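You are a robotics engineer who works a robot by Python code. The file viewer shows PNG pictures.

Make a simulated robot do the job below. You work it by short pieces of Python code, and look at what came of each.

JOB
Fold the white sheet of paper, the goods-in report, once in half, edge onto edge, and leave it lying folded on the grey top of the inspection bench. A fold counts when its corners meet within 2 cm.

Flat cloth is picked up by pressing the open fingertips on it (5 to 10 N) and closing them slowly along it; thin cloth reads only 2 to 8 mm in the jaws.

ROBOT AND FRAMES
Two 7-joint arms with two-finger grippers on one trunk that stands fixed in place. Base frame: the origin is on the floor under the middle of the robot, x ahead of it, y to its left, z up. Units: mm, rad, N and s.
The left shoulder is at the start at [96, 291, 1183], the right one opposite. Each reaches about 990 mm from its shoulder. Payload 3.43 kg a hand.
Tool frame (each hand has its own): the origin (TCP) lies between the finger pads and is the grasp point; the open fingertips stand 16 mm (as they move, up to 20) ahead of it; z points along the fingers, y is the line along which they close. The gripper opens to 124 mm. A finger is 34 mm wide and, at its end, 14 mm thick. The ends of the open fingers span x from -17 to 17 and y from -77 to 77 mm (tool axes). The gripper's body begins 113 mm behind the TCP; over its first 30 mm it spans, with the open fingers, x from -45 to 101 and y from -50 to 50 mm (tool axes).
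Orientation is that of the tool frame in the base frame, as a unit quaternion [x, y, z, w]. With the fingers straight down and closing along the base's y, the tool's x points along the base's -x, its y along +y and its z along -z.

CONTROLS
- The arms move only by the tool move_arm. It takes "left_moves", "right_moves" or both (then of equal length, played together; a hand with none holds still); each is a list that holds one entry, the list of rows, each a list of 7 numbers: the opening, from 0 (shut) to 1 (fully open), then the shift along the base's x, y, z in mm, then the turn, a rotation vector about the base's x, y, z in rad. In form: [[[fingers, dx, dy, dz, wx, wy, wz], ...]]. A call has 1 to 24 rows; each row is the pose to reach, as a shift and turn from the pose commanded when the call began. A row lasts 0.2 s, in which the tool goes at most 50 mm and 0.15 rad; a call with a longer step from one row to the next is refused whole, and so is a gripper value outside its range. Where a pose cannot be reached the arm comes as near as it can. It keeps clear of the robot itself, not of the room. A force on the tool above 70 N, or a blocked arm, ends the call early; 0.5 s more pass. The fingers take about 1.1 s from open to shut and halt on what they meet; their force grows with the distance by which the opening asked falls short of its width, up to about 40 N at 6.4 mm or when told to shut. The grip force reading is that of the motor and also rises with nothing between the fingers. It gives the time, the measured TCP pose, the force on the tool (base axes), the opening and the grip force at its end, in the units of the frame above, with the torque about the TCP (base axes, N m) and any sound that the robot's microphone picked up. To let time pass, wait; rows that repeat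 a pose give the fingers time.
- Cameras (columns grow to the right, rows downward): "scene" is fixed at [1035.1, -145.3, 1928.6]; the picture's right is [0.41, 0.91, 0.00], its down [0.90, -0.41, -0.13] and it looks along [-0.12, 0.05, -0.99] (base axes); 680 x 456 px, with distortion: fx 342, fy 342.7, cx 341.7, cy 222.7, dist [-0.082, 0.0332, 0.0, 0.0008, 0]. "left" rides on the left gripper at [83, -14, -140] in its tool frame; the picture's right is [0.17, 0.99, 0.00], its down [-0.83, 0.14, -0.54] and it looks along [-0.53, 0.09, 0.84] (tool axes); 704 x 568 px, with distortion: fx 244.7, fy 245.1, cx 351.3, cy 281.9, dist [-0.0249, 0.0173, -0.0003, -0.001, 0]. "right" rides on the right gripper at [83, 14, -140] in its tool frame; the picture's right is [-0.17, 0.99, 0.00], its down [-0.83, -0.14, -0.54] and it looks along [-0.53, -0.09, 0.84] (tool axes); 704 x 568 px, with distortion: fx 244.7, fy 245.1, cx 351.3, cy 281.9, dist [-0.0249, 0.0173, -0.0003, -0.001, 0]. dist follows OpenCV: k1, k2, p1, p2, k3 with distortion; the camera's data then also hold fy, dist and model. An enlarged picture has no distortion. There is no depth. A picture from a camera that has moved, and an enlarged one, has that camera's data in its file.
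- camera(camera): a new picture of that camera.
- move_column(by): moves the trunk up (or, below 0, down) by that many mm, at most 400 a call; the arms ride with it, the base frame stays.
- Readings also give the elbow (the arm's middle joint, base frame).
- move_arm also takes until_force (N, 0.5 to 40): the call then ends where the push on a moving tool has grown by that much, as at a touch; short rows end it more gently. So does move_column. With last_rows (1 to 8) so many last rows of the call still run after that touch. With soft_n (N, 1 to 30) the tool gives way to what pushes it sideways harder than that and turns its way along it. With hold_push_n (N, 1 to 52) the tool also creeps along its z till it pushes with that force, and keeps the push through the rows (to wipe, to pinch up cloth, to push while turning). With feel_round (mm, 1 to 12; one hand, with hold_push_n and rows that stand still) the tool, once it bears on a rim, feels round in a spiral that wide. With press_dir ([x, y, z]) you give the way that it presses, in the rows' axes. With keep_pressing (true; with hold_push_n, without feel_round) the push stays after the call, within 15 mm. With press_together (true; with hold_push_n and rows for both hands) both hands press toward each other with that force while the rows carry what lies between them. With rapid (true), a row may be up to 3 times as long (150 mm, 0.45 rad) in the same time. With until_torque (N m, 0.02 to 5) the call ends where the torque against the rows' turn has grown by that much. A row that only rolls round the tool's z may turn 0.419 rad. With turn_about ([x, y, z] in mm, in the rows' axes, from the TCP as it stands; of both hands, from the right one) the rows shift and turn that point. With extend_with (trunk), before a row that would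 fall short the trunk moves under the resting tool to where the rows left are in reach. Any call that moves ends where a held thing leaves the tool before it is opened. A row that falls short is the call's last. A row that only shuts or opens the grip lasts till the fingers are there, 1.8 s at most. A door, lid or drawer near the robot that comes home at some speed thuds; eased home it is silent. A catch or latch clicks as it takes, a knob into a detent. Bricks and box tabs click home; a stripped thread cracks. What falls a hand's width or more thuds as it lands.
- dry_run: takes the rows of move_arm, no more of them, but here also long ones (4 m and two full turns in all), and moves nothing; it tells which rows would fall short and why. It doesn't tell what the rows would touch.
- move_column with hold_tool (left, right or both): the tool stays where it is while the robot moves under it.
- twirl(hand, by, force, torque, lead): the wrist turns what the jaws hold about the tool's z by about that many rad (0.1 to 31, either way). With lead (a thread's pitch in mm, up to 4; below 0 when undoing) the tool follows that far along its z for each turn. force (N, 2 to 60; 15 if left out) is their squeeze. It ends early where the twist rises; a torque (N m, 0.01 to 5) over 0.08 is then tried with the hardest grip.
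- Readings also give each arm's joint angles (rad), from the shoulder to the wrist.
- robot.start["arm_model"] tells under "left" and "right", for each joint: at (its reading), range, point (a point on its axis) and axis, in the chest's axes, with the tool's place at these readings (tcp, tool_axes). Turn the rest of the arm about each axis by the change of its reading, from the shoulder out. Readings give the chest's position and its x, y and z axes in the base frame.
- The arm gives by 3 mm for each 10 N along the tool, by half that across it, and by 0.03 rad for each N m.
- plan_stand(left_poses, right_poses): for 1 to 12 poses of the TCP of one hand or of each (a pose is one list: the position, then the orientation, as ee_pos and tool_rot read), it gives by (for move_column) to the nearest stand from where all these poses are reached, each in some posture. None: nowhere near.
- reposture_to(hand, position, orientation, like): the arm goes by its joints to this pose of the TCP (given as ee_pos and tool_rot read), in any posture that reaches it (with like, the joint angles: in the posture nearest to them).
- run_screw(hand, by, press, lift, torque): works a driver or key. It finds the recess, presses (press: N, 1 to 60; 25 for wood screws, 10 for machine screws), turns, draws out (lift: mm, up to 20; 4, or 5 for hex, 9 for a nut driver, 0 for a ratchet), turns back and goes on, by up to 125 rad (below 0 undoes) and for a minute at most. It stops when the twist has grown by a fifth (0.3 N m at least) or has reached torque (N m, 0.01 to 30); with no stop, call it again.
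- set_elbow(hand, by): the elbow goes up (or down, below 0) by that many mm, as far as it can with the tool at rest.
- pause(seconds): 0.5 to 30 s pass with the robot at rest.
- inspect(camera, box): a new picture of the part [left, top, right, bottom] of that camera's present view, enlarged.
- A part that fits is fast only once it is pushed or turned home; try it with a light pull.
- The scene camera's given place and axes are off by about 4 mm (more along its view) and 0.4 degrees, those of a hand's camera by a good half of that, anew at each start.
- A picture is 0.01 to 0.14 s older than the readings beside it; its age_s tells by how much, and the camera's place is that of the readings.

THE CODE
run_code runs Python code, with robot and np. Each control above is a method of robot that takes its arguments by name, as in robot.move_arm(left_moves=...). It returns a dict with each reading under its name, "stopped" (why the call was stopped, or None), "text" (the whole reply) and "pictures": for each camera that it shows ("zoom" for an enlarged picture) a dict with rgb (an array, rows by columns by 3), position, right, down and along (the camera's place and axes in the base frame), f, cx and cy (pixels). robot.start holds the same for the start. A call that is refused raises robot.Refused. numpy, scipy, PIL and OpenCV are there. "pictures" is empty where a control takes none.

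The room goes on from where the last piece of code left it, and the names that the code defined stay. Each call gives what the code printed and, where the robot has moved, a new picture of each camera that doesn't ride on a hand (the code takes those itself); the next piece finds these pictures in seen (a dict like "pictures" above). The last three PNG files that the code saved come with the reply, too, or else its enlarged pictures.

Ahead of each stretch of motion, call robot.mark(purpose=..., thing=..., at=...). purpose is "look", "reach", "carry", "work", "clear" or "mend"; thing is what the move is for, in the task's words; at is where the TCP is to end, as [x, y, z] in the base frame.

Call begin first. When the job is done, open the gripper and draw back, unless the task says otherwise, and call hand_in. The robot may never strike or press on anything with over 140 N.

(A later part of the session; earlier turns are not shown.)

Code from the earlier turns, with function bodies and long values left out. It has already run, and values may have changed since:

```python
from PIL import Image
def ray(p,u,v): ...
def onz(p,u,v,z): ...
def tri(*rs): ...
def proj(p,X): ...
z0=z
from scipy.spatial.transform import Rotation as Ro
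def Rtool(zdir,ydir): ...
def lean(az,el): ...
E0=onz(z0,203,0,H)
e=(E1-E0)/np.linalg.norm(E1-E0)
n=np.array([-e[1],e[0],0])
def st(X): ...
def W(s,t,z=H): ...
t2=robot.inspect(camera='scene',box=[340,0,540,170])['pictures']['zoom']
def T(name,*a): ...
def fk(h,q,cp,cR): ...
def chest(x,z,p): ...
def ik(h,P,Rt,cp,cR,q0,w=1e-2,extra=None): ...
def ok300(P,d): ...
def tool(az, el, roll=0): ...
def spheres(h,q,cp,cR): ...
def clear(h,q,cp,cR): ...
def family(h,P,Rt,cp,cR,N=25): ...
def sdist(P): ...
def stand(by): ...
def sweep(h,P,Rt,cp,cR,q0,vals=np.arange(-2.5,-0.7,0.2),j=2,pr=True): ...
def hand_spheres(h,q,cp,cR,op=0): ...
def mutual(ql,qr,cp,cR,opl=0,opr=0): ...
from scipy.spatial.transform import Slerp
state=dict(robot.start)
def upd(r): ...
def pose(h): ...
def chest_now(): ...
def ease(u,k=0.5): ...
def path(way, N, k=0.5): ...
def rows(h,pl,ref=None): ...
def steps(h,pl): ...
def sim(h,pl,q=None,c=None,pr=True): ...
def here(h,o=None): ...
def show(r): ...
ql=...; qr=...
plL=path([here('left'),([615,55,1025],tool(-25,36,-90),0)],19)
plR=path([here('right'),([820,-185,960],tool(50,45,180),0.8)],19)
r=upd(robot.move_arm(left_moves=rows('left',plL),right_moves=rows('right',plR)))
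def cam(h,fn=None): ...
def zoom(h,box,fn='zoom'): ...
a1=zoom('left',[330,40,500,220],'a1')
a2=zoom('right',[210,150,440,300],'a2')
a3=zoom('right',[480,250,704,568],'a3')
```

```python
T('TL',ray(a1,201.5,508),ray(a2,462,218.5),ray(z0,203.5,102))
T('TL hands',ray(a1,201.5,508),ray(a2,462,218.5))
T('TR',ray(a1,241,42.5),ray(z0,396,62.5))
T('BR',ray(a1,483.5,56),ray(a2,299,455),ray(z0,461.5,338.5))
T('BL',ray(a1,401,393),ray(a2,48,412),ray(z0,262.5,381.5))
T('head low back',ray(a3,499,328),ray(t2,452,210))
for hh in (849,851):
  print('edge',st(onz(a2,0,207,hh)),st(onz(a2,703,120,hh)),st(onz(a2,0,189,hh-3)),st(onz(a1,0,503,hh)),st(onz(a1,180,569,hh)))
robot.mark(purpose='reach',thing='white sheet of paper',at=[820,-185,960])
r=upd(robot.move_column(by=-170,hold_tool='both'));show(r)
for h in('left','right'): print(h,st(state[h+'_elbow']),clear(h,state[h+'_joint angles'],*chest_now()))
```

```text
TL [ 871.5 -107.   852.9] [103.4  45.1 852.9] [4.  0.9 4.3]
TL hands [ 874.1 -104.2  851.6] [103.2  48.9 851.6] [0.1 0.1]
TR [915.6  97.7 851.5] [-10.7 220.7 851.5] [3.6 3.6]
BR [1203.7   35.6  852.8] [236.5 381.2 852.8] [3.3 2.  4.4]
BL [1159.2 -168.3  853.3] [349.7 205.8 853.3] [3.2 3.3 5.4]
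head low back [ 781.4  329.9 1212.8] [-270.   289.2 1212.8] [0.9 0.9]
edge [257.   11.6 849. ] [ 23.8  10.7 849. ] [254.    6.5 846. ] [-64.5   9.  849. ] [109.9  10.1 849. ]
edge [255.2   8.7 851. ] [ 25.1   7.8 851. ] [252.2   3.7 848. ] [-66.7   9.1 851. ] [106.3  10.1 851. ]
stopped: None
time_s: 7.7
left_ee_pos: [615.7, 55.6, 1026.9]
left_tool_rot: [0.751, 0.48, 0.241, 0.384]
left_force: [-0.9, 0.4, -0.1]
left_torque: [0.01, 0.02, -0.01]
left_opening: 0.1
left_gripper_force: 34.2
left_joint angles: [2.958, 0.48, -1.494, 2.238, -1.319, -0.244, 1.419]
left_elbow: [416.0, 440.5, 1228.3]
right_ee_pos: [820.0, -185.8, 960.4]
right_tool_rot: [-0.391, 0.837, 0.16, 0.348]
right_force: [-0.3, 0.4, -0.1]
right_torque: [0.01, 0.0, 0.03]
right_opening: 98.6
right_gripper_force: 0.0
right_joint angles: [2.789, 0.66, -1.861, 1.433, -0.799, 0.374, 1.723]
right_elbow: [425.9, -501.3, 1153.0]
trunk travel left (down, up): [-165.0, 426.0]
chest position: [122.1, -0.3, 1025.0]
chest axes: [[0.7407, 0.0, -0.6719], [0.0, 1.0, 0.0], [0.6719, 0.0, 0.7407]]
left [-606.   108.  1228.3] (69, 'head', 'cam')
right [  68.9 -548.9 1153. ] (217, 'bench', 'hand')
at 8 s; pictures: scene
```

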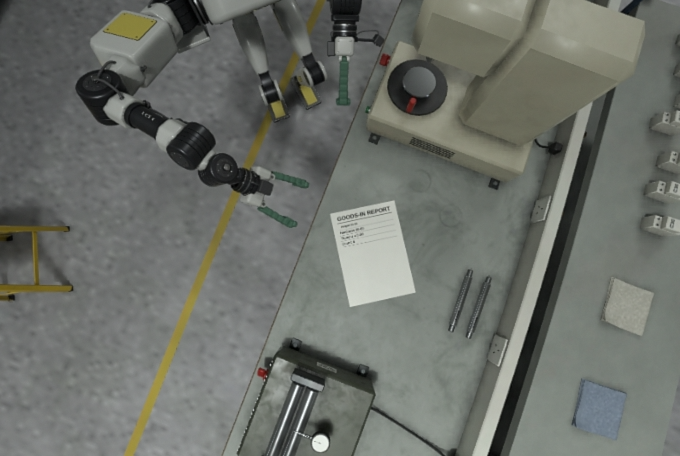

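```python
HT=851.5
def Wz(s,t,z): p=E0+s*e+t*n; p[2]=z; return p
def frame(TL,ang):
    a=np.array([np.cos(ang),np.sin(ang),0]);b=np.array([-a[1],a[0],0]);return np.array([TL[0],TL[1],HT]),a,b
def SP(F,a,b,z=0): return F[0]+a*F[1]+b*F[2]+np.array([0,0,z])
F0=frame([873.5,-105],np.radians(-12.3))
print([SP(F0,*x).round(0) for x in [(0,210),(297,210),(297,0)]])
ang=np.arctan2(e[1],e[0])-np.radians(21);F1=frame([0,0],ang);F1=frame(Wz(145,15,HT)-148.5*F1[1],ang)
print(np.degrees(ang),[st(SP(F1,*x)) for x in [(0,0),(0,210),(297,210),(297,0),(148,0),(148,210),(262,0)]])
dth=np.degrees(ang)+12.3;print(dth)
def reach(h,pl): return robot.dry_run(**{h+'_moves':rows(h,pl)})['text']
az0=50;el=45
ca,cb=68,72
D0=(SP(F0,ca,cb,22)-5*lean(az0,0),tool(az0,el,180),.8);D1=(SP(F1,ca,cb,22)-5*lean(az0+dth,0),tool(az0+dth,el,180),.8)
print(D0[0],D1[0])
for sg in(1,-1):
    X=D0[0]+5*lean(az0,0)+sg*57*D0[1][:,1]-F0[0];print('tip',X@F0[1],X@F0[2])
azb=np.degrees(ang)+90
G=(SP(F1,279,8,0),tool(azb,2,90),.3)
M=(SP(F1,180,8,110),tool(azb,8,0),0)
En=(SP(F1,18,8,15),tool(azb,20,-90),0)
Cf=(SP(F1,145,185,18),tool(azb-8,30,-90),0)
print(reach('right',[D0,D1,G,M,En,Cf]))
cpn,cRn=chest_now()
for azl,ell in [(8,42),(12,40),(5,45)]:
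  for b_ in (70,90):
    print(azl,ell,b_,st(SP(F1,12,b_)));o=sweep('left',SP(F1,12,b_,20),tool(azl,ell,-90),cpn,cRn,[2.8,.1,-1.8,1.2,-1.2,0,1.2],[-2.3,-2,-1.7,-1.5,-1.3])
    qr=sim('right',[D0,D1,G,M,En],pr=False)
    print([mutual(o[1],q,cpn,cRn) for q in qr[-2:]])
```

```text
[array([918., 100., 852.]), array([1208.,   37.,  852.]), array([1164., -168.,  852.])]
-66.16979454170206 [array([  6.4,  68.2, 851.5]), array([ 81.6, 264.3, 851.5]), array([358.9, 157.8, 851.5]), array([283.6, -38.2, 851.5]), array([144.5,  15.2, 851.5]), array([219.8, 211.2, 851.5]), array([251. , -25.7, 851.5])]
-53.86979454170206
[952.06334882 -52.96900712 873.5       ] [907.85195544 -54.64348932 873.5       ]
tip 17.53256333199836 98.49599660630334
tip 118.46743666800174 45.50400339369669
every row is in reach
8 42 70 [ 42.7 129.3 851.5]
   [ 2.78 -0.28 -2.3   0.99 -0.97  0.    1.5 ] [-370.  -49. 1157.] (75, 'head', 'upper')
   [ 2.66 -0.2  -2.    0.92 -1.13 -0.23  1.29] [-372.  -20. 1126.] (53, 'head', 'upper')
   [ 2.54 -0.16 -1.7   0.86 -1.24 -0.48  1.1 ] [-3.730e+02 -1.000e+00  1.092e+03] (52, 'wheel', 'upper')
   [ 2.46 -0.14 -1.5   0.84 -1.28 -0.66  0.99] [-373.    7. 1069.] (29, 'wheel', 'upper')
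   [ 2.37 -0.14 -1.3   0.82 -1.3  -0.85  0.87] [-373.   12. 1045.] (9, 'wheel', 'upper')
[(103, 'body', 'finger'), (-9, 'body', 'finger')]
8 42 90 [ 49.8 147.9 851.5]
   [ 2.74 -0.28 -2.3   0.9  -0.96  0.01  1.42] [-367.  -45. 1144.] (72, 'head', 'upper')
   [ 2.63 -0.21 -2.    0.83 -1.11 -0.21  1.21] [-369.  -20. 1116.] (58, 'head', 'upper')
   [ 2.52 -0.17 -1.7   0.77 -1.19 -0.47  1.02] [-370.   -4. 1087.] (50, 'wheel', 'upper')
   [ 2.45 -0.15 -1.5   0.75 -1.22 -0.65  0.89] [-371.    5. 1067.] (29, 'wheel', 'upper')
   [ 2.37 -0.14 -1.3   0.75 -1.23 -0.83  0.77] [-372.   11. 1045.] (10, 'wheel', 'upper')
[(109, 'body', 'finger'), (2, 'body', 'finger')]
12 40 70 [ 42.7 129.3 851.5]
   [ 2.75 -0.32 -2.3   0.93 -1.03 -0.03  1.54] [-360.  -62. 1147.] (71, 'bench', 'hand')
   [ 2.64 -0.25 -2.    0.86 -1.18 -0.27  1.34] [-362.  -34. 1118.] (70, 'head', 'upper')
   [ 2.52 -0.2  -1.7   0.81 -1.27 -0.54  1.16] [-364.  -15. 1087.] (57, 'wheel', 'upper')
   [ 2.45 -0.19 -1.5   0.79 -1.3  -0.73  1.04] [-364.   -6. 1066.] (36, 'wheel', 'upper')
   [ 2.37 -0.17 -1.3   0.78 -1.31 -0.92  0.92] [-365.   -0. 1042.] (17, 'wheel', 'upper')
[(96, 'body', 'finger'), (-17, 'body', 'finger')]
12 40 90 [ 49.8 147.9 851.5]
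   [ 2.71 -0.32 -2.3   0.84 -1.02 -0.02  1.47] [-357.  -58. 1133.] (71, 'bench', 'hand')
   [ 2.61 -0.26 -2.    0.77 -1.15 -0.26  1.26] [-359.  -35. 1108.] (71, 'bench', 'hand')
   [ 2.51 -0.21 -1.7   0.72 -1.22 -0.53  1.07] [-361.  -18. 1082.] (55, 'wheel', 'upper')
   [ 2.44 -0.19 -1.5   0.71 -1.23 -0.71  0.95] [-362.   -9. 1064.] (36, 'wheel', 'upper')
   [ 2.37 -0.18 -1.3   0.71 -1.23 -0.9   0.82] [-3.640e+02 -1.000e+00  1.043e+03] (18, 'wheel', 'upper')
[(102, 'body', 'finger'), (-5, 'body', 'finger')]
5 45 70 [ 42.7 129.3 851.5]
   [ 2.79 -0.25 -2.3   0.99 -0.93  0.07  1.44] [-376.  -42. 1161.] (67, 'head', 'upper')
   [ 2.67 -0.18 -2.    0.91 -1.11 -0.15  1.22] [-377.  -14. 1130.] (46, 'head', 'upper')
   [ 2.55 -0.14 -1.7   0.85 -1.22 -0.4   1.04] [-377.    4. 1097.] (48, 'head', 'upper')
   [ 2.47 -0.13 -1.5   0.82 -1.27 -0.58  0.92] [-376.   11. 1074.] (31, 'wheel', 'upper')
   [ 2.39 -0.13 -1.3   0.8  -1.3  -0.76  0.81] [-376.   16. 1051.] (12, 'wheel', 'upper')
[(108, 'body', 'finger'), (0, 'body', 'finger')]
5 45 90 [ 49.8 147.9 851.5]
   [ 2.75 -0.25 -2.3   0.89 -0.93  0.08  1.36] [-371.  -38. 1148.] (65, 'head', 'upper')
   [ 2.64 -0.19 -2.    0.81 -1.09 -0.14  1.14] [-373.  -15. 1120.] (52, 'head', 'upper')
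   [ 2.53 -0.16 -1.7   0.75 -1.18 -0.38  0.95] [-373.   -0. 1092.] (52, 'wheel', 'upper')
   [ 2.46 -0.14 -1.5   0.73 -1.22 -0.56  0.83] [-373.    7. 1072.] (32, 'wheel', 'upper')
   [ 2.39 -0.14 -1.3   0.72 -1.23 -0.74  0.71] [-374.   12. 1052.] (14, 'wheel', 'upper')
[(113, 'body', 'finger'), (10, 'body', 'finger')]
at 8 s; pictures: scene
```

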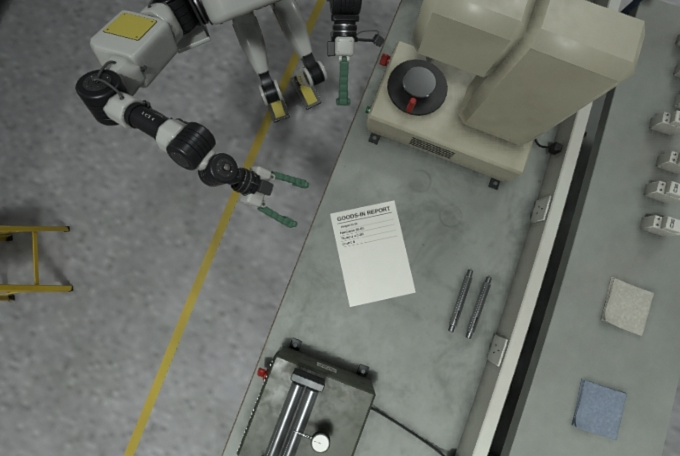

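```python
qEs={}
for ag in (18,35):
    qEs[ag]=sim('right',[D0,D1,G,M,(SP(F1,ag,8,14),tool(azb,17,-90),0)],pr=False)[-1]
for b_ in (105,130):
  for azl,ell in [(8,42),(8,50),(0,42),(0,50),(-5,45)]:
    o=sweep('left',SP(F1,12,b_,20),tool(azl,ell,-90),cpn,cRn,[2.8,.1,-1.8,1.2,-1.2,0,1.2],[-2.3,-2,-1.7,-1.5],pr=False)
    if o: print(b_,azl,ell,[(float(q[2].round(1)),float(q[3].round(2)),clear('left',q,cpn,cRn)[0]) for q in o],[mutual(o[0],qEs[a],cpn,cRn)[0] for a in qEs])
```

```text
105 8 42 [(-2.3, 0.82, 73), (-2.0, 0.74, 63), (-1.7, 0.7, 49), (-1.5, 0.68, 31)] [13, 21]
105 8 50 [(-2.3, 0.49, 89), (-2.0, 0.24, 89), (-1.7, 0.15, 89), (-1.5, 0.1, 89)] [26, 34]
105 0 42 [(-2.3, 0.97, 42), (-2.0, 0.91, 28), (-1.7, 0.87, 35), (-1.5, 0.85, 12)] [21, 31]
105 0 50 [(-2.3, 0.74, 60), (-2.0, 0.63, 54), (-1.7, 0.55, 50), (-1.5, 0.52, 47)] [30, 39]
105 -5 45 [(-2.3, 0.97, 32), (-2.0, 0.91, 20), (-1.7, 0.85, 31), (-1.5, 0.83, 15)] [30, 41]
130 8 42 [(-2.3, 0.66, 75), (-2.0, 0.57, 71), (-1.7, 0.53, 52), (-1.5, 0.53, 38)] [25, 33]
130 0 42 [(-2.3, 0.85, 45), (-2.0, 0.78, 39), (-1.7, 0.73, 32), (-1.5, 0.72, 13)] [33, 42]
130 0 50 [(-2.3, 0.5, 70), (-2.0, 0.22, 85), (-1.7, 0.16, 74), (-1.5, 0.13, 67)] [45, 54]
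130 -5 45 [(-2.3, 0.84, 35), (-2.0, 0.76, 32), (-1.7, 0.7, 33), (-1.5, 0.68, 17)] [43, 52]
at 8 s; pictures: none, as the robot has not moved
```

```python
ca,cb=74,70
D0=(SP(F0,ca,cb,22)-5*lean(az0,0),tool(az0,el,180),.8);D1=(SP(F1,ca,cb,22)-5*lean(az0+dth,0),tool(az0+dth,el,180),.8)
pl=path([here('right',.8),(D0[0]+[-35,-35,50],D0[1],.8),(D0[0]+[0,0,12],D0[1],.8)],8,k=.8)
print(steps('right',pl),reach('right',pl+[D0,D1]))
robot.mark(purpose='reach',thing='white sheet of paper',at=[float(x) for x in D0[0]])
r=upd(robot.move_arm(right_moves=rows('right',pl)));print(r['right_ee_pos'],r['right_force'],r['stopped'])
r=upd(robot.move_arm(right_moves=[[[.8,0,0,-2.5*i,0,0,0] for i in range(1,10)]],until_force=4));show(r)
R2=cam('right');s2=zoom('scene',[270,160,460,330],'s2')
```

```text
(np.float64(35.3), 0.001) every row is in reach
[956.2, -56.1, 883.9] [-0.3, -0.5, -0.7] None
stopped: stopped in row 8 (right hand): the force on the tool changed by as much as was asked; the commanded pose now lies on the row's line, as far along as the tool got
time_s: 11.9
left_ee_pos: [615.0, 54.3, 1026.1]
left_tool_rot: [0.751, 0.48, 0.241, 0.384]
left_force: [0.7, 0.6, 0.1]
left_torque: [0.0, -0.01, 0.02]
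left_opening: 0.1
left_gripper_force: 34.2
left_joint angles: [2.96, 0.48, -1.492, 2.239, -1.321, -0.241, 1.421]
left_elbow: [417.3, 435.4, 1226.5]
right_ee_pos: [958.9, -56.0, 872.1]
right_tool_rot: [-0.389, 0.837, 0.163, 0.349]
right_force: [-0.1, 0.1, 1.6]
right_torque: [0.04, 0.0, 0.02]
right_opening: 98.6
right_gripper_force: 0.0
right_joint angles: [2.52, 0.059, -1.981, 0.532, -0.648, 0.614, 1.62]
right_elbow: [517.9, -284.8, 1079.2]
right joints allow a turn about the tool's z of: [1.571, -5.236]
trunk travel left (down, up): [-167.0, 424.0]
chest position: [121.2, 0.9, 1025.4]
chest axes: [[0.74, 0.0, -0.6726], [0.0, 1.0, 0.0], [0.6726, 0.0, 0.74]]
stopped in row 8 (right hand): the force on the tool changed by as much as was asked; the commanded pose now lies on the row's line, as far along as the tool got
at 12 s; pictures: scene, right.png, s2.png
```

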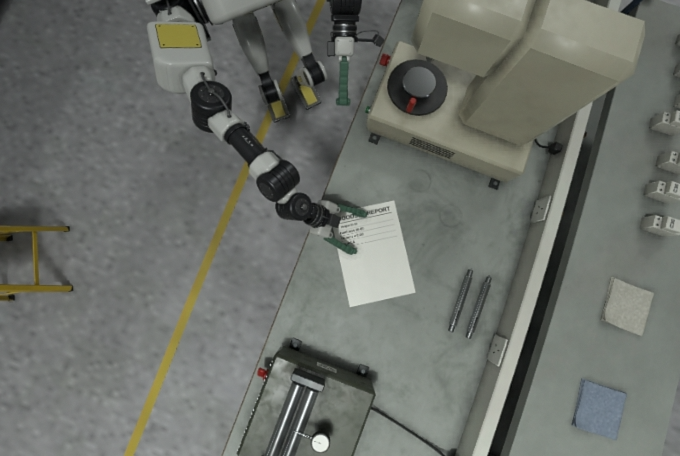

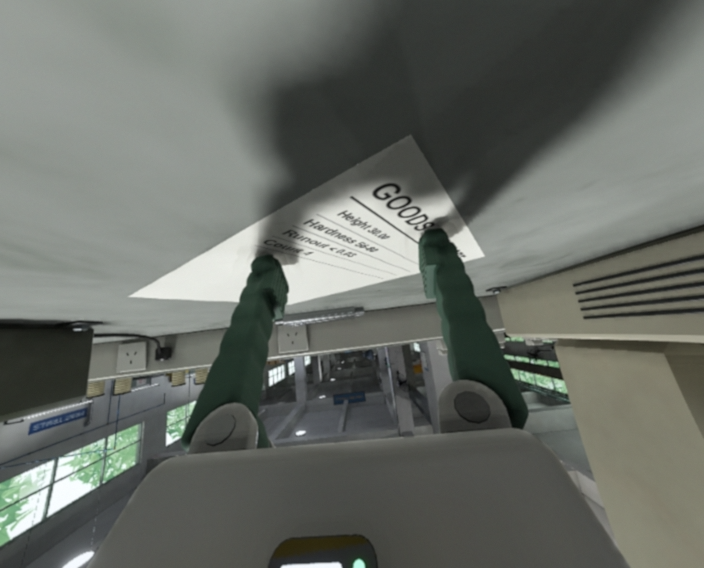

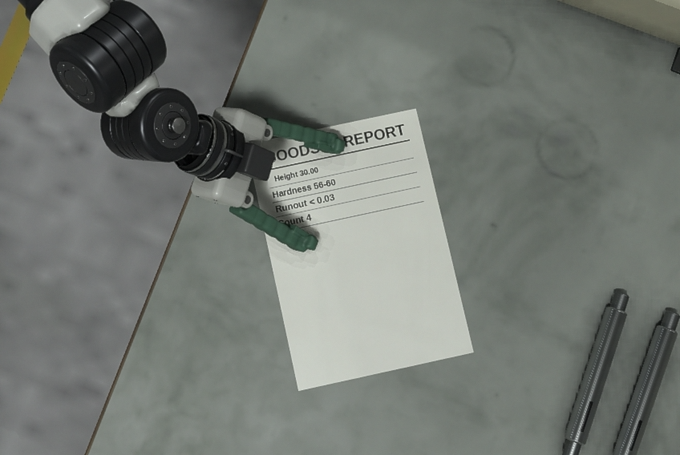

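```python
P,Rm=pose('right')
loc=P-F0[0];tgt=SP(F1,loc@F0[1],loc@F0[2]);tgt[2]=P[2];d=tgt-P;print(tgt,d)
N=15;us=[0,0]+[ease(i/N,.8) for i in range(1,N+1)]
rw=[[[.8,float(d[0]*u),float(d[1]*u),0,0,0,float(np.radians(dth)*u)] for u in us]]
print(robot.dry_run(right_moves=rw)['text'])
robot.mark(purpose='work',thing='white sheet of paper',at=[float(x) for x in tgt])
r=upd(robot.move_arm(right_moves=rw,hold_push_n=8,press_dir=[0,0,-1]));show(r)
R3=cam('right');s3=zoom('scene',[240,140,450,320],'s3');L3=cam('left')
```

```text
[909.43492722 -61.95245077 872.1       ] [-49.46507278  -5.95245077   0.        ]
every row is in reach
stopped: None
time_s: 15.6
left_ee_pos: [614.9, 55.6, 1026.3]
left_tool_rot: [0.751, 0.48, 0.241, 0.384]
left_force: [0.3, -0.2, 0.4]
left_torque: [0.04, 0.03, 0.0]
left_opening: 0.1
left_gripper_force: 34.1
left_joint angles: [2.96, 0.478, -1.492, 2.239, -1.323, -0.241, 1.421]
left_elbow: [417.3, 435.4, 1226.5]
right_ee_pos: [907.9, -61.3, 873.2]
right_tool_rot: [0.029, 0.922, -0.013, 0.385]
right_force: [1.6, 0.0, 6.5]
right_torque: [-0.19, -0.02, 0.05]
right_opening: 98.6
right_gripper_force: 0.4
right_joint angles: [2.555, 0.026, -1.716, 0.981, -1.166, -0.387, 2.545]
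right_elbow: [512.3, -268.6, 1098.6]
right joints allow a turn about the tool's z of: [3.142, -1.571]
trunk travel left (down, up): [-167.0, 424.0]
chest position: [121.8, 0.2, 1023.3]
chest axes: [[0.7403, -0.0002, -0.6722], [0.0, 1.0, -0.0002], [0.6722, 0.0001, 0.7403]]
at 16 s; pictures: scene, right.png, s3.png, left.png
```

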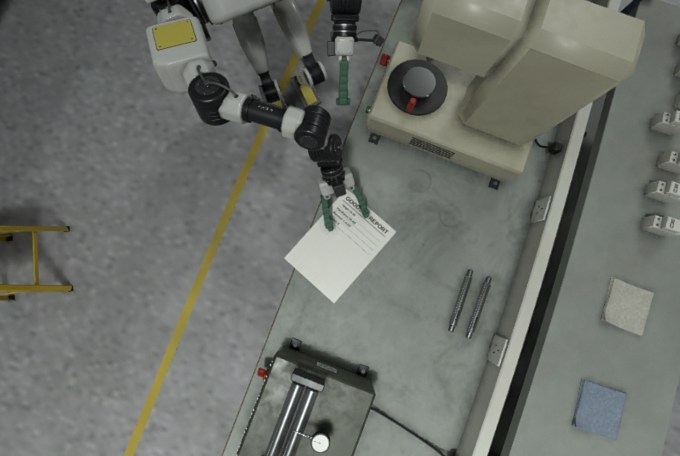

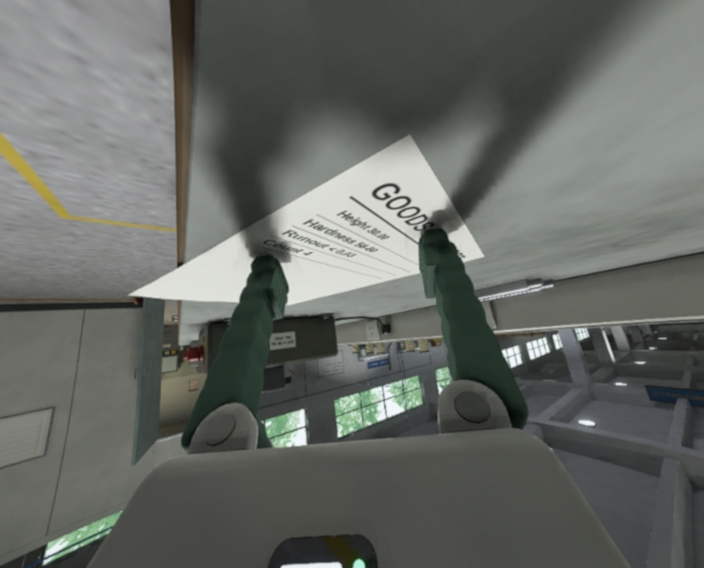

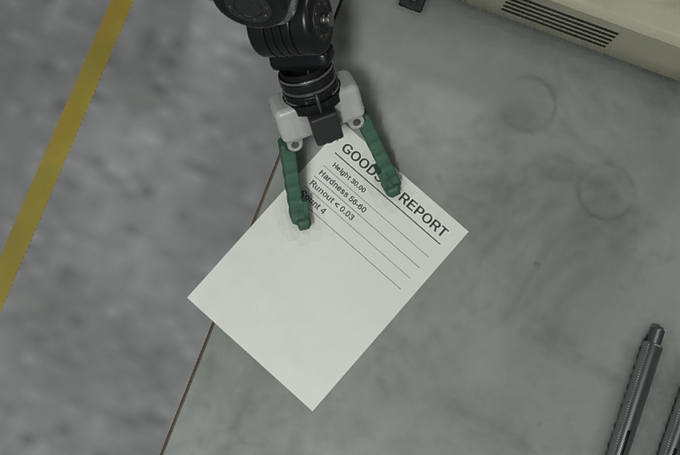

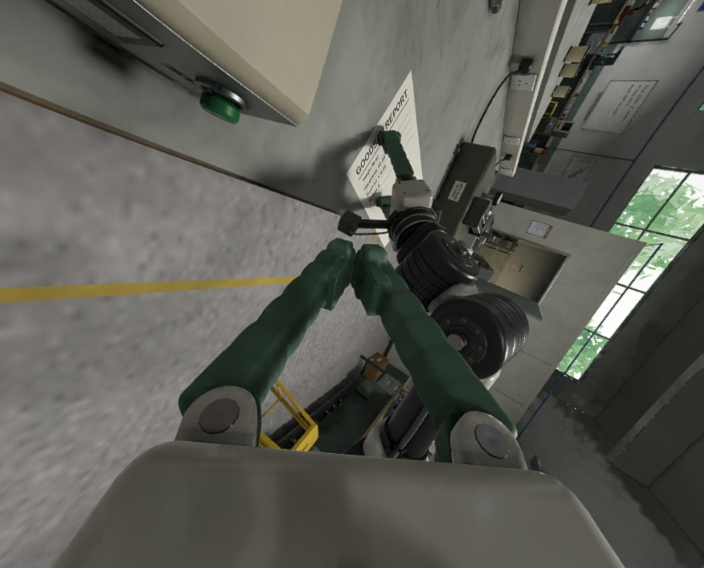

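```python
SOFF=np.array([5,6,0])
cs=[onz(s3,*uv,HT)+SOFF for uv in [(468.5,231.5),(312.5,410.5),(187.5,297.5)]]
print([c.round(1) for c in cs]);print([SP(F1,*x).round(1) for x in [(0,210),(297,210),(297,0),(0,0)]])
print('TL right cam',onz(R3,410,135,HT),'left cam',onz(L3,346,173,HT), 'TR left cam',onz(L3,411,70,HT))
T('BL',ray(R3,129,294),(ray(s3,187.5,297.5)[0]+SOFF,ray(s3,187.5,297.5)[1]))
v=cs[1]-cs[0];print(np.degrees(np.arctan2(v[1],v[0])))
v=cs[1]-cs[2];print(np.degrees(np.arctan2(v[1],v[0]))-90)
```

```text
[array([1012.7,   63.1,  851.5]), array([1133.5, -207.4,  851.5]), array([ 942.7, -293.3,  851.5])]
[array([1011.6,   63. ,  851.5]), array([1131.6, -208.7,  851.5]), array([ 939.5, -293.5,  851.5]), array([819.5, -21.9, 851.5])]
TL right cam [823.89556249 -23.85167524 851.5       ] left cam [819.58981343 -20.36434843 851.5       ] TR left cam [1012.29393687   63.1352665   851.5       ]
BL [ 944.5 -291.9  848.7] [286.  -33.5 848.7] [2.7 2.7]
-65.92862503757338
-65.76616098258985
at 16 s; pictures: none, as the robot has not moved
```

```python
F1=frame([820.7,-21.5],np.radians(-65.95));azb=24.05
P,Rm=pose('right')
plR=path([here('right',.8),(P+[-8,-6,25],Rm,.8),(SP(F1,170,-10,85),tool(8,33,152),.6),(SP(F1,262,-55,45),tool(20,12,110),.42),(SP(F1,279,-48,0),tool(azb,1,90),.36)],22,k=.6)
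RL=tool(2,46,-90)
PL=SP(F1,13,115,21)-4*lean(2,0)
L0=here('left',0)
plL=[L0]*4+path([L0,([740,28,985],tool(-8,42,-90),0),(PL+[-40,0,50],RL,0),(PL+[0,0,14],RL,0)],18,k=.8)
print(steps('left',plL),steps('right',plR))
ql=sim('left',plL);qr=sim('right',plR)
cpn,cRn=chest_now()
print([mutual(a,b,cpn,cRn,0,90)[0] for a,b in zip(ql,qr)])
print(robot.dry_run(left_moves=rows('left',plL),right_moves=rows('right',plR))['text'])
```

```text
(np.float64(27.6), 0.059) (np.float64(21.8), 0.122)
2 [ 2.96  0.48 -1.49  2.24 -1.32 -0.24  1.42] 0.0 0.0 [-605.  109. 1228.] (69, 'head', 'cam')
5 [ 2.95  0.44 -1.51  2.18 -1.33 -0.25  1.42] 0.0 0.0 [-590.  105. 1228.] (64, 'head', 'fore')
8 [ 2.91  0.33 -1.59  1.97 -1.35 -0.28  1.41] 0.0 0.0 [-546.   89. 1223.] (33, 'head', 'fore')
11 [ 2.86  0.18 -1.67  1.66 -1.34 -0.28  1.36] 0.0 0.0 [-491.   64. 1208.] (5, 'head', 'fore')
14 [ 2.78  0.05 -1.76  1.29 -1.26 -0.25  1.21] 0.0 0.0 [-444.   41. 1180.] (-8, 'head', 'upper')
17 [ 2.7  -0.1  -1.85  0.91 -1.18 -0.17  1.06] 0.0 0.0 [-397.    6. 1146.] (22, 'head', 'upper')
20 [ 2.62 -0.18 -1.91  0.7  -1.09 -0.12  0.95] 0.0 0.0 [-375.  -10. 1116.] (46, 'head', 'fore')
21 [ 2.61 -0.19 -1.92  0.67 -1.08 -0.11  0.94] 0.0 0.0 [-372.  -13. 1110.] (50, 'head', 'fore')
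2 [ 2.62  0.11 -1.71  1.13 -1.2  -0.4   2.51] 0.0 0.0 [ -17. -351. 1123.] (71, 'bench', 'cam')
5 [ 2.67  0.31 -1.75  1.4  -1.09 -0.44  2.29] 0.0 0.0 [  28. -417. 1136.] (109, 'bench', 'cam')
8 [ 2.7   0.54 -1.84  1.61 -0.86 -0.47  1.88] 0.0 0.0 [  66. -499. 1133.] (150, 'bench', 'hand')
11 [ 2.69  0.73 -1.98  1.75 -0.49 -0.56  1.37] 0.0 0.0 [  86. -567. 1112.] (159, 'bench', 'hand')
14 [ 2.64  0.87 -2.12  1.77 -0.06 -0.5   0.79] 0.0 0.0 [  95. -616. 1082.] (171, 'bench', 'hand')
17 [ 2.55  0.9  -2.21  1.71  0.29 -0.4   0.37] 0.0 0.0 [  99. -624. 1053.] (173, 'bench', 'hand')
20 [ 2.44  0.86 -2.27  1.6   0.54 -0.32  0.12] 0.0 0.0 [ 102. -608. 1024.] (168, 'bench', 'hand')
21 [ 2.41  0.85 -2.28  1.57  0.59 -0.3   0.08] 0.0 0.0 [ 102. -603. 1018.] (167, 'bench', 'hand')
[84, 88, 93, 102, 114, 131, 151, 173, 183, 191, 201, 215, 226, 233, 240, 247, 253, 259, 261, 257, 254, 253]
every row is in reach
at 16 s; pictures: scene
```

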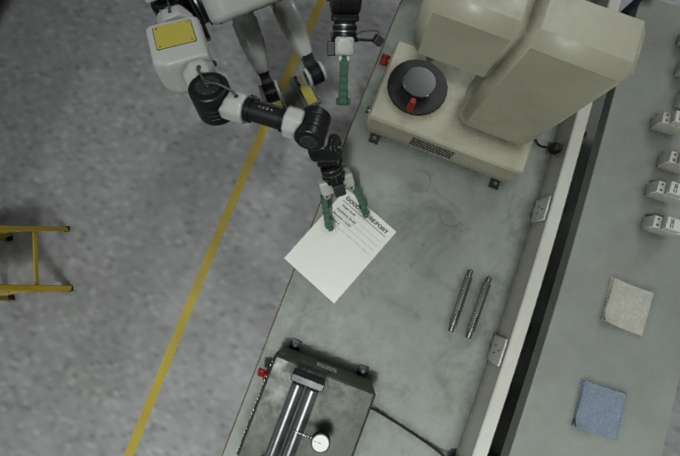

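```python
def simq3(h,pl,q=None):
    cp,cR=chest_now(); q=np.array(state[h+'_joint angles']) if q is None else q;qs=[]
    for P,R,o in pl:
        v=q[2];q,ep,er=ik(h,P,R,cp,cR,q,w=1.0,extra=lambda q,pts:[8*(q[2]-v)]);qs.append(q)
    return qs
for w1,a1_,e1,w2,a2_ in [([720,-20,985],-5,40,[-55,-25,50],8),([720,-40,985],0,38,[-60,-40,55],12),([710,-50,990],-8,38,[-60,-50,55],6)]:
    plL=[L0]*4+path([L0,(w1,tool(a1_,e1,-90),0),(PL+w2,tool(a2_,44,-90),0),(PL+[0,0,14],RL,0)],18,k=.8)
    print(steps('left',plL),robot.dry_run(left_moves=rows('left',plL),right_moves=rows('right',plR))['text'])
    for ql in (sim('left',plL,pr=False),simq3('left',plL)):
        print([clear('left',q,cpn,cRn)[0] for q in ql[4:]],ql[-1].round(2),min(mutual(a,b,cpn,cRn,0,90)[0] for a,b in zip(ql,qr)))
```

```text
(np.float64(29.5), 0.07) every row is in reach
[72, 64, 54, 44, 34, 22, 17, 15, 15, 18, 26, 38, 53, 57, 55, 53, 52, 51] [ 2.63 -0.19 -1.97  0.68 -1.06 -0.07  0.98] 84
[71, 62, 48, 35, 23, 12, 8, 4, 2, 5, 14, 29, 47, 54, 52, 47, 45, 44] [ 2.53 -0.17 -1.63  0.61 -1.15 -0.35  0.75] 84
(np.float64(31.4), 0.084) left hand would fall short: row 16, 17, 18, 19, 20 (row 16: the arm would meet the robot's body; short by 28.0 mm and 0.035 rad; the last pose is in reach with the trunk moved by 150.0 mm; with extend_with the robot looks for a place from which the rows are in reach)
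[72, 65, 54, 44, 30, 27, 36, 42, 45, 52, 62, 76, 94, 84, 73, 63, 56, 52] [ 2.64 -0.2  -2.    0.69 -1.05 -0.04  1.  ] 84
[71, 62, 48, 35, 23, 23, 34, 38, 39, 43, 52, 68, 89, 80, 68, 56, 49, 45] [ 2.55 -0.17 -1.71  0.62 -1.14 -0.28  0.8 ] 84
(np.float64(33.3), 0.06) left hand would fall short: row 17, 18, 19, 20 (row 17: the arm would meet the robot's body; short by 22.0 mm and 0.035 rad; the last pose is in reach with the trunk moved by 150.0 mm; with extend_with the robot looks for a place from which the rows are in reach)
[72, 65, 54, 44, 30, 23, 24, 24, 27, 33, 43, 58, 74, 71, 65, 60, 54, 51] [ 2.63 -0.19 -1.97  0.68 -1.06 -0.07  0.98] 84
[71, 62, 48, 34, 17, 11, 12, 11, 12, 18, 31, 49, 68, 68, 60, 51, 46, 44] [ 2.52 -0.17 -1.6   0.61 -1.16 -0.37  0.73] 84
at 16 s; pictures: scene
```

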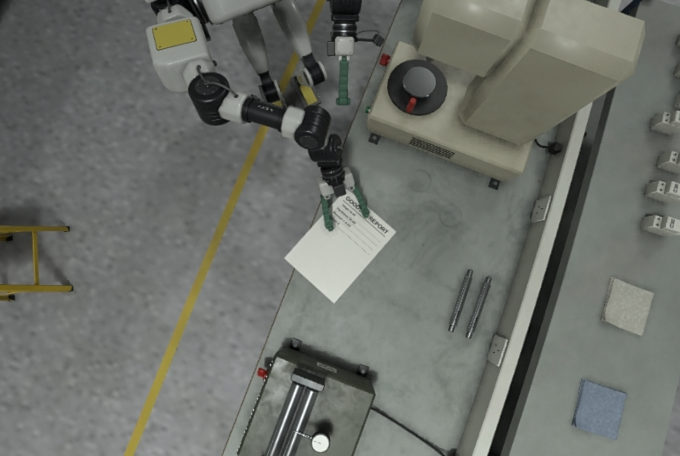

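```python
plL=[L0]*4+path([L0,([715,-32,985],tool(0,38,-90),0),(PL+[-55,-18,50],tool(5,44,-90),0),(PL+[0,0,14],RL,0)],18,k=.8)
tx=robot.dry_run(left_moves=rows('left',plL),right_moves=rows('right',plR))['text'];print(steps('left',plL),tx)
cl=[clear('left',q,cpn,cRn)[0] for q in simq3('left',plL)[4:]];print(cl)
if tx.startswith('every') and min(cl)>10:
    robot.mark(purpose='reach',thing='white sheet of paper',at=[float(x) for x in plR[-1][0]])
    r=upd(robot.move_arm(left_moves=rows('left',plL),right_moves=rows('right',plR)));show(r)
    print(clear('left',state['left_joint angles'],*chest_now()))
    R4=cam('right');L4=cam('left');s4=zoom('scene',[220,60,480,330],'s4')
```

```text
(np.float64(30.7), 0.084) every row is in reach
[71, 63, 49, 37, 25, 24, 32, 31, 24, 19, 17, 20, 27, 35, 40, 43, 44, 45]
stopped: None
time_s: 20.8
left_ee_pos: [928.6, 14.0, 884.2]
left_tool_rot: [0.643, 0.668, 0.271, 0.259]
left_force: [0.1, 0.1, 0.3]
left_torque: [0.01, 0.03, -0.01]
left_opening: 0.1
left_gripper_force: 34.1
left_joint angles: [2.562, -0.183, -1.745, 0.613, -1.133, -0.251, 0.817]
left_elbow: [498.5, 191.2, 1098.6]
right_ee_pos: [891.4, -295.2, 847.2]
right_tool_rot: [0.598, -0.392, 0.382, -0.586]
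right_force: [0.5, 0.1, -0.4]
right_torque: [0.02, 0.0, -0.02]
right_opening: 45.0
right_gripper_force: 0.0
right_joint angles: [2.344, 0.874, -2.161, 1.576, 0.536, -0.286, 0.03]
right_elbow: [404.7, -570.3, 1000.4]
left joints allow a turn about the tool's z of: [0.0, -1.92]
right joints allow a turn about the tool's z of: [3.316, -3.142]
trunk travel left (down, up): [-167.0, 424.0]
chest position: [123.6, -0.2, 1022.2]
chest axes: [[0.7391, 0.0, -0.6736], [0.0, 1.0, 0.0001], [0.6736, 0.0, 0.7391]]
(47, 'head', 'fore')
at 21 s; pictures: scene, right.png, left.png, s4.png
```

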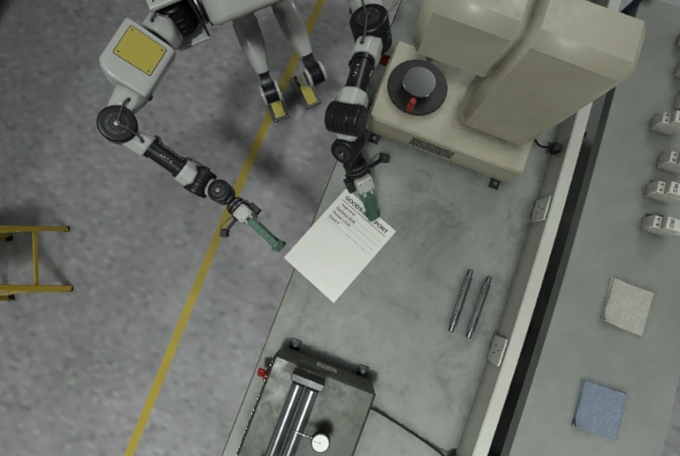

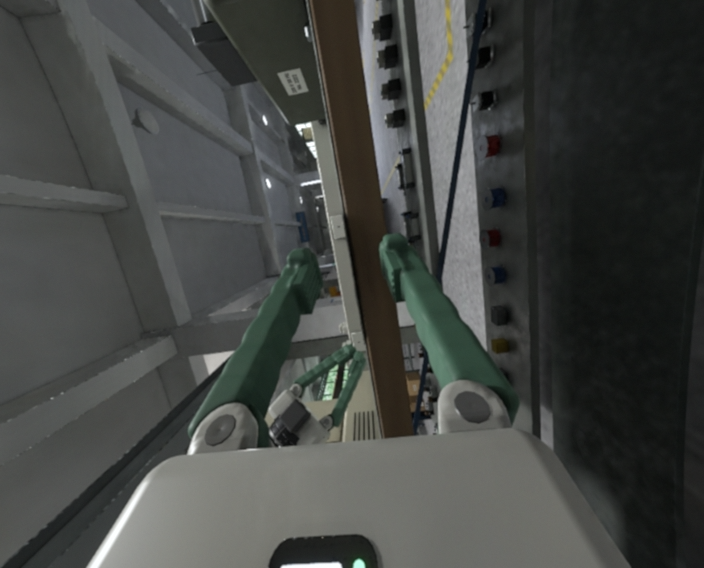

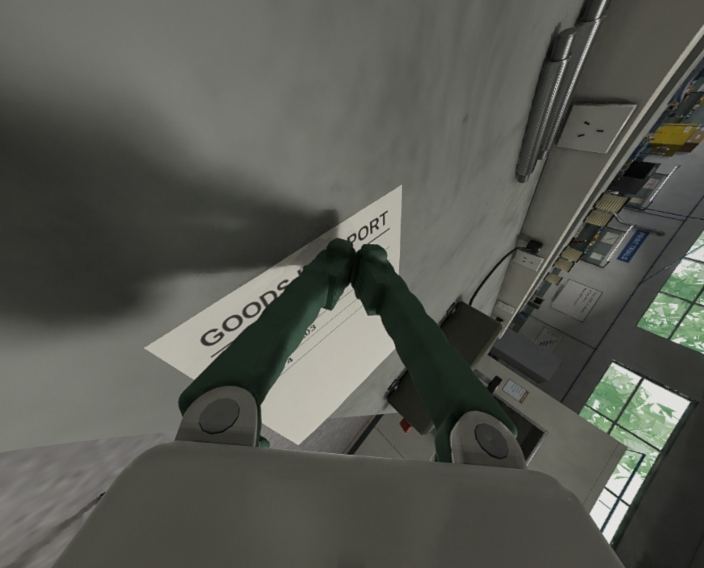

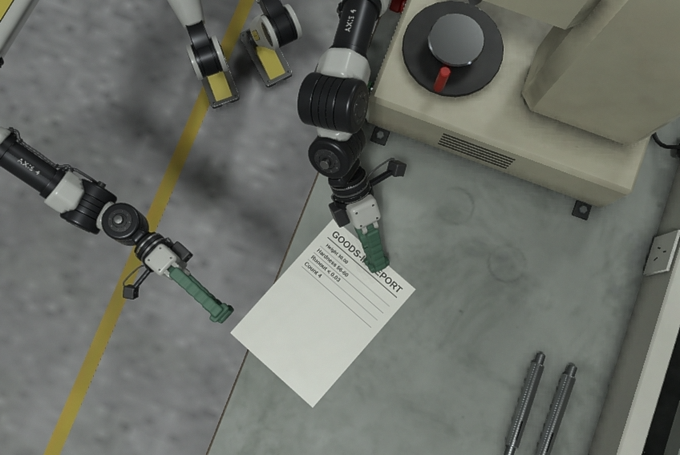

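```python
b1=zoom('right',[280,200,430,400],'b1');b2=zoom('left',[250,330,430,460],'b2')
for x in [(297,0),(279,0),(200,0),(148,0)]:
    print(x,proj(b1,SP(F1,*x)).round(0),proj(b2,SP(F1,*x)).round(0))
print(b1['position'])
for s_ in (100,200,300): print(proj(b1,Wz(s_,5,HT)).round(0))
```

```text
(297, 0) [307.  81.] [194. 492.]
(279, 0) [319. 139.] [180. 483.]
(200, 0) [361. 341.] [104. 434.]
(148, 0) [381. 440.] [ 33. 389.]
[ 797.1 -428.9  834.6]
[399. 561.]
[358. 319.]
[310.  36.]
at 21 s; pictures: b1.png, b2.png
```

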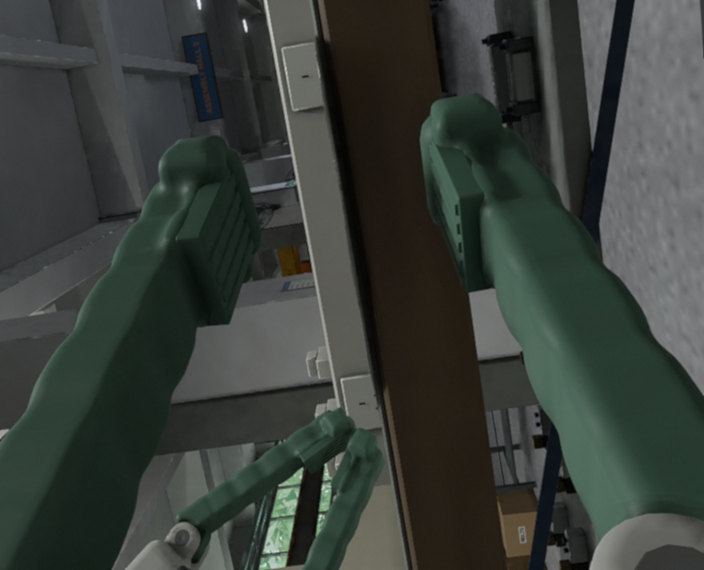

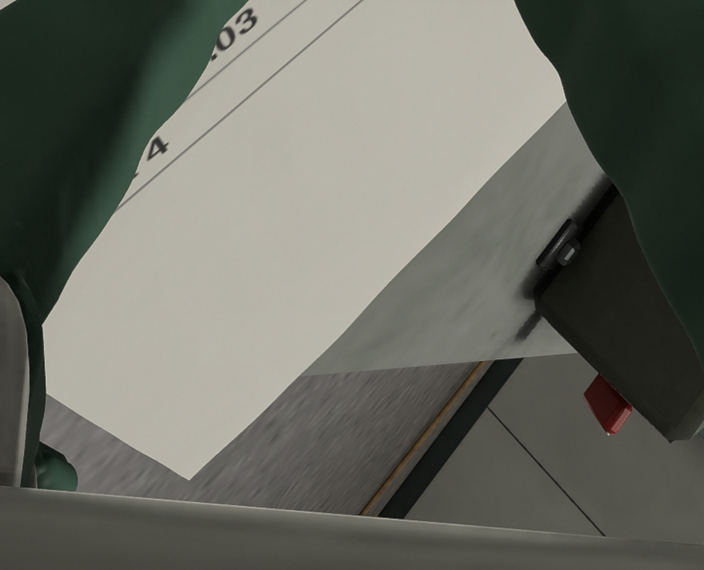

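```python
robot.mark(purpose='work',thing='white sheet of paper',at=[928,14,872])
r=upd(robot.move_arm(left_moves=[[[0,0,0,0,0,0,0]]*7],hold_push_n=7,press_dir=[0,0,-1],keep_pressing=True));show(r)
Gp=SP(F1,281,6,-1.5);RG=tool(azb,1,90);print(st(SP(F1,264,26)))
pl=path([here('right',.36),(Gp,RG,.28)],6,k=.9)
robot.mark(purpose='reach',thing='white sheet of paper',at=[float(x) for x in Gp])
r=upd(robot.move_arm(right_moves=rows('right',pl)));print(r['stopped'],r['right_ee_pos'],Gp,r['right_force'],r['left_force'])
b3=zoom('right',[280,200,430,400],'b3');b4=zoom('left',[250,330,430,460],'b4');s5=zoom('scene',[260,220,340,300],'s5')
```

```text
stopped: None
time_s: 22.5
left_ee_pos: [928.7, 14.0, 867.9]
left_tool_rot: [0.642, 0.668, 0.273, 0.26]
left_force: [-0.1, -0.7, 6.8]
left_mean force: [0.01, -0.08, 0.77]
left_still pressing with: 7
left_torque: [-0.02, -0.01, 0.02]
left_opening: 0.1
left_gripper_force: 34.6
left_joint angles: [2.534, -0.168, -1.747, 0.648, -1.11, -0.281, 0.833]
left_elbow: [501.7, 192.7, 1088.9]
right_ee_pos: [890.3, -296.5, 848.0]
right_tool_rot: [0.598, -0.392, 0.382, -0.586]
right_force: [0.1, 0.9, 0.0]
right_mean force: [-0.06, -0.05, 0.0]
right_torque: [-0.01, 0.02, -0.01]
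right_opening: 45.0
right_gripper_force: 0.1
right_joint angles: [2.344, 0.874, -2.161, 1.576, 0.536, -0.286, 0.03]
right_elbow: [404.7, -570.3, 1000.4]
left joints allow a turn about the tool's z of: [0.0, -2.443]
trunk travel left (down, up): [-167.0, 424.0]
chest position: [121.6, 0.3, 1022.4]
chest axes: [[0.7397, 0.0, -0.673], [0.0, 1.0, 0.0], [0.673, 0.0, 0.7397]]
[263.   -0.  851.5]
None [941.5, -275.3, 849.2] [ 940.69611263 -275.66123417  850.        ] [1.4, -0.2, 0.4] [0.0, -0.4, 6.6]
at 24 s; pictures: scene, b3.png, b4.png, s5.png
```

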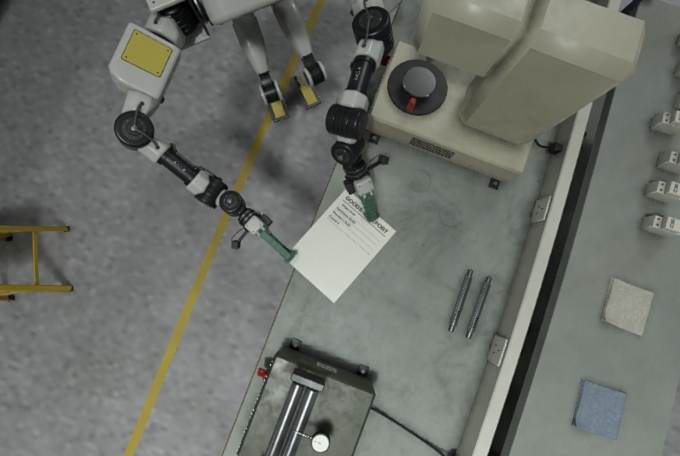

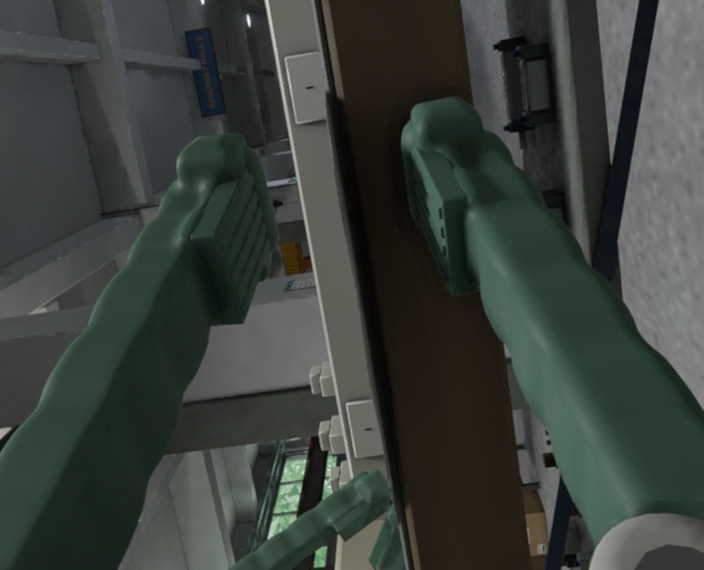

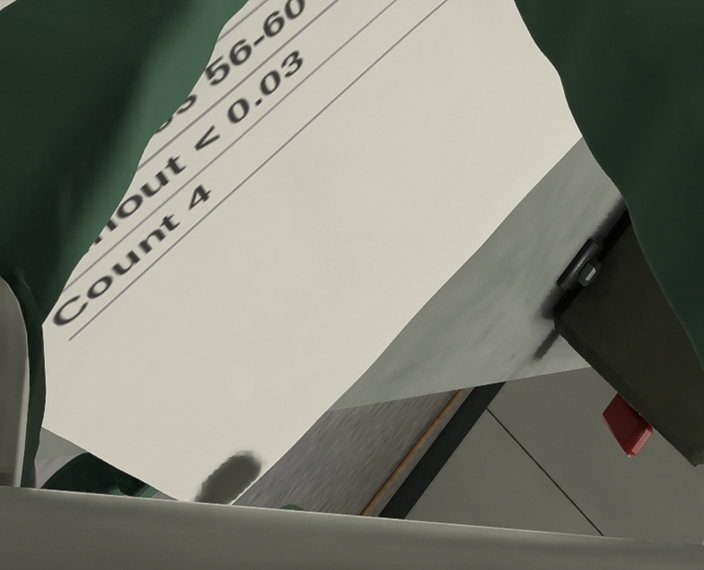

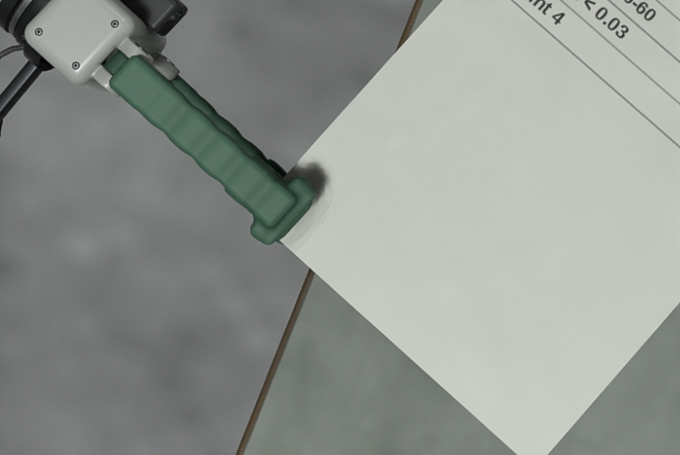

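```python
robot.mark(purpose='work',thing='white sheet of paper',at=[941,-275,849])
r=upd(robot.move_arm(right_moves=[[[0,0,0,0,0,0,0]]]));show(r)
from scipy.optimize import minimize
def elast(th,z,Lg,L=265,N=36,x=None,t0=None):
    ds=L/N
    if t0 is None: t0=np.linspace(0,1,N)**2*th
    def geo(t): return np.cumsum(np.cos(t))*ds,np.cumsum(np.sin(t))*ds
    def En(t):
        k=np.diff(np.r_[0,t,th]);return (0.5*np.sum(k*k)/ds+np.sum(geo(t)[1])*ds/Lg**3)*100
    cons=[{'type':'ineq','fun':lambda t:geo(t)[1]},{'type':'eq','fun':lambda t:geo(t)[1][-1]+16*np.sin(th)-z}]
    s=minimize(En,t0,constraints=cons,method='SLSQP',options={'maxiter':300})
    X,Z=geo(s.x);return X[-1]+16*np.cos(th),X.max(),Z.max(),s.x
for Lg in (40,55,80):
    t0=None;o=[]
    for th,z in [(15,20),(35,50),(60,85),(90,110),(120,115),(145,100),(165,70),(178,40),(180,16)]:
        xx,xm,zm,t0=elast(np.radians(th),z,Lg,t0=t0);o.append((th,z,round(xx),round(xm),round(zm)))
    print(Lg,o)
b3=zoom('right',[280,200,430,400],'b3');s5=zoom('scene',[260,220,340,300],'s5')
```

```text
stopped: None
time_s: 25.4
left_ee_pos: [928.7, 14.0, 867.9]
left_tool_rot: [0.642, 0.668, 0.273, 0.26]
left_force: [-0.9, -1.0, 6.2]
left_mean force: [-0.39, 0.13, 6.62]
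left_still pressing with: 7
left_torque: [-0.01, -0.01, -0.02]
left_opening: 0.1
left_gripper_force: 34.0
left_joint angles: [2.534, -0.168, -1.747, 0.648, -1.112, -0.283, 0.833]
left_elbow: [501.8, 194.2, 1085.4]
right_ee_pos: [939.9, -274.6, 849.4]
right_tool_rot: [0.598, -0.388, 0.381, -0.589]
right_force: [-0.2, -0.1, -0.3]
right_mean force: [-0.08, -0.02, -0.03]
right_torque: [-0.02, -0.02, 0.0]
right_opening: 1.2
right_gripper_force: 40.0
right_joint angles: [2.299, 0.749, -2.096, 1.377, 0.489, -0.232, 0.099]
right_elbow: [437.2, -533.4, 991.5]
right joints allow a turn about the tool's z of: [4.887, -3.316]
trunk travel left (down, up): [-167.0, 424.0]
chest position: [121.7, 0.3, 1022.3]
chest axes: [[0.7396, 0.0, -0.6731], [0.0, 1.0, 0.0], [0.6731, 0.0, 0.7396]]
40 [(15, 20, 278, 263, 16), (35, 50, 266, 253, 41), (60, 85, 238, 230, 71), (90, 110, 202, 202, 94), (120, 115, 175, 189, 101), (145, 100, 167, 194, 91), (165, 70, 175, 209, 66), (178, 40, 193, 226, 39), (180, 16, 69, 164, 35)]
55 [(15, 20, 279, 263, 16), (35, 50, 268, 255, 41), (60, 85, 243, 235, 71), (90, 110, 208, 208, 94), (120, 115, 178, 193, 101), (145, 100, 164, 194, 91), (165, 70, 170, 207, 66), (178, 40, 189, 224, 39), (180, 16, -29, 110, 49)]
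80 [(15, 20, 279, 263, 16), (35, 50, 269, 256, 41), (60, 85, 247, 239, 71), (90, 110, 213, 213, 94), (120, 115, 181, 196, 101), (145, 100, 163, 194, 91), (165, 70, 167, 205, 66), (178, 40, 185, 223, 39), (180, 16, -147, 43, 67)]
at 26 s; pictures: scene, b3.png, s5.png
```

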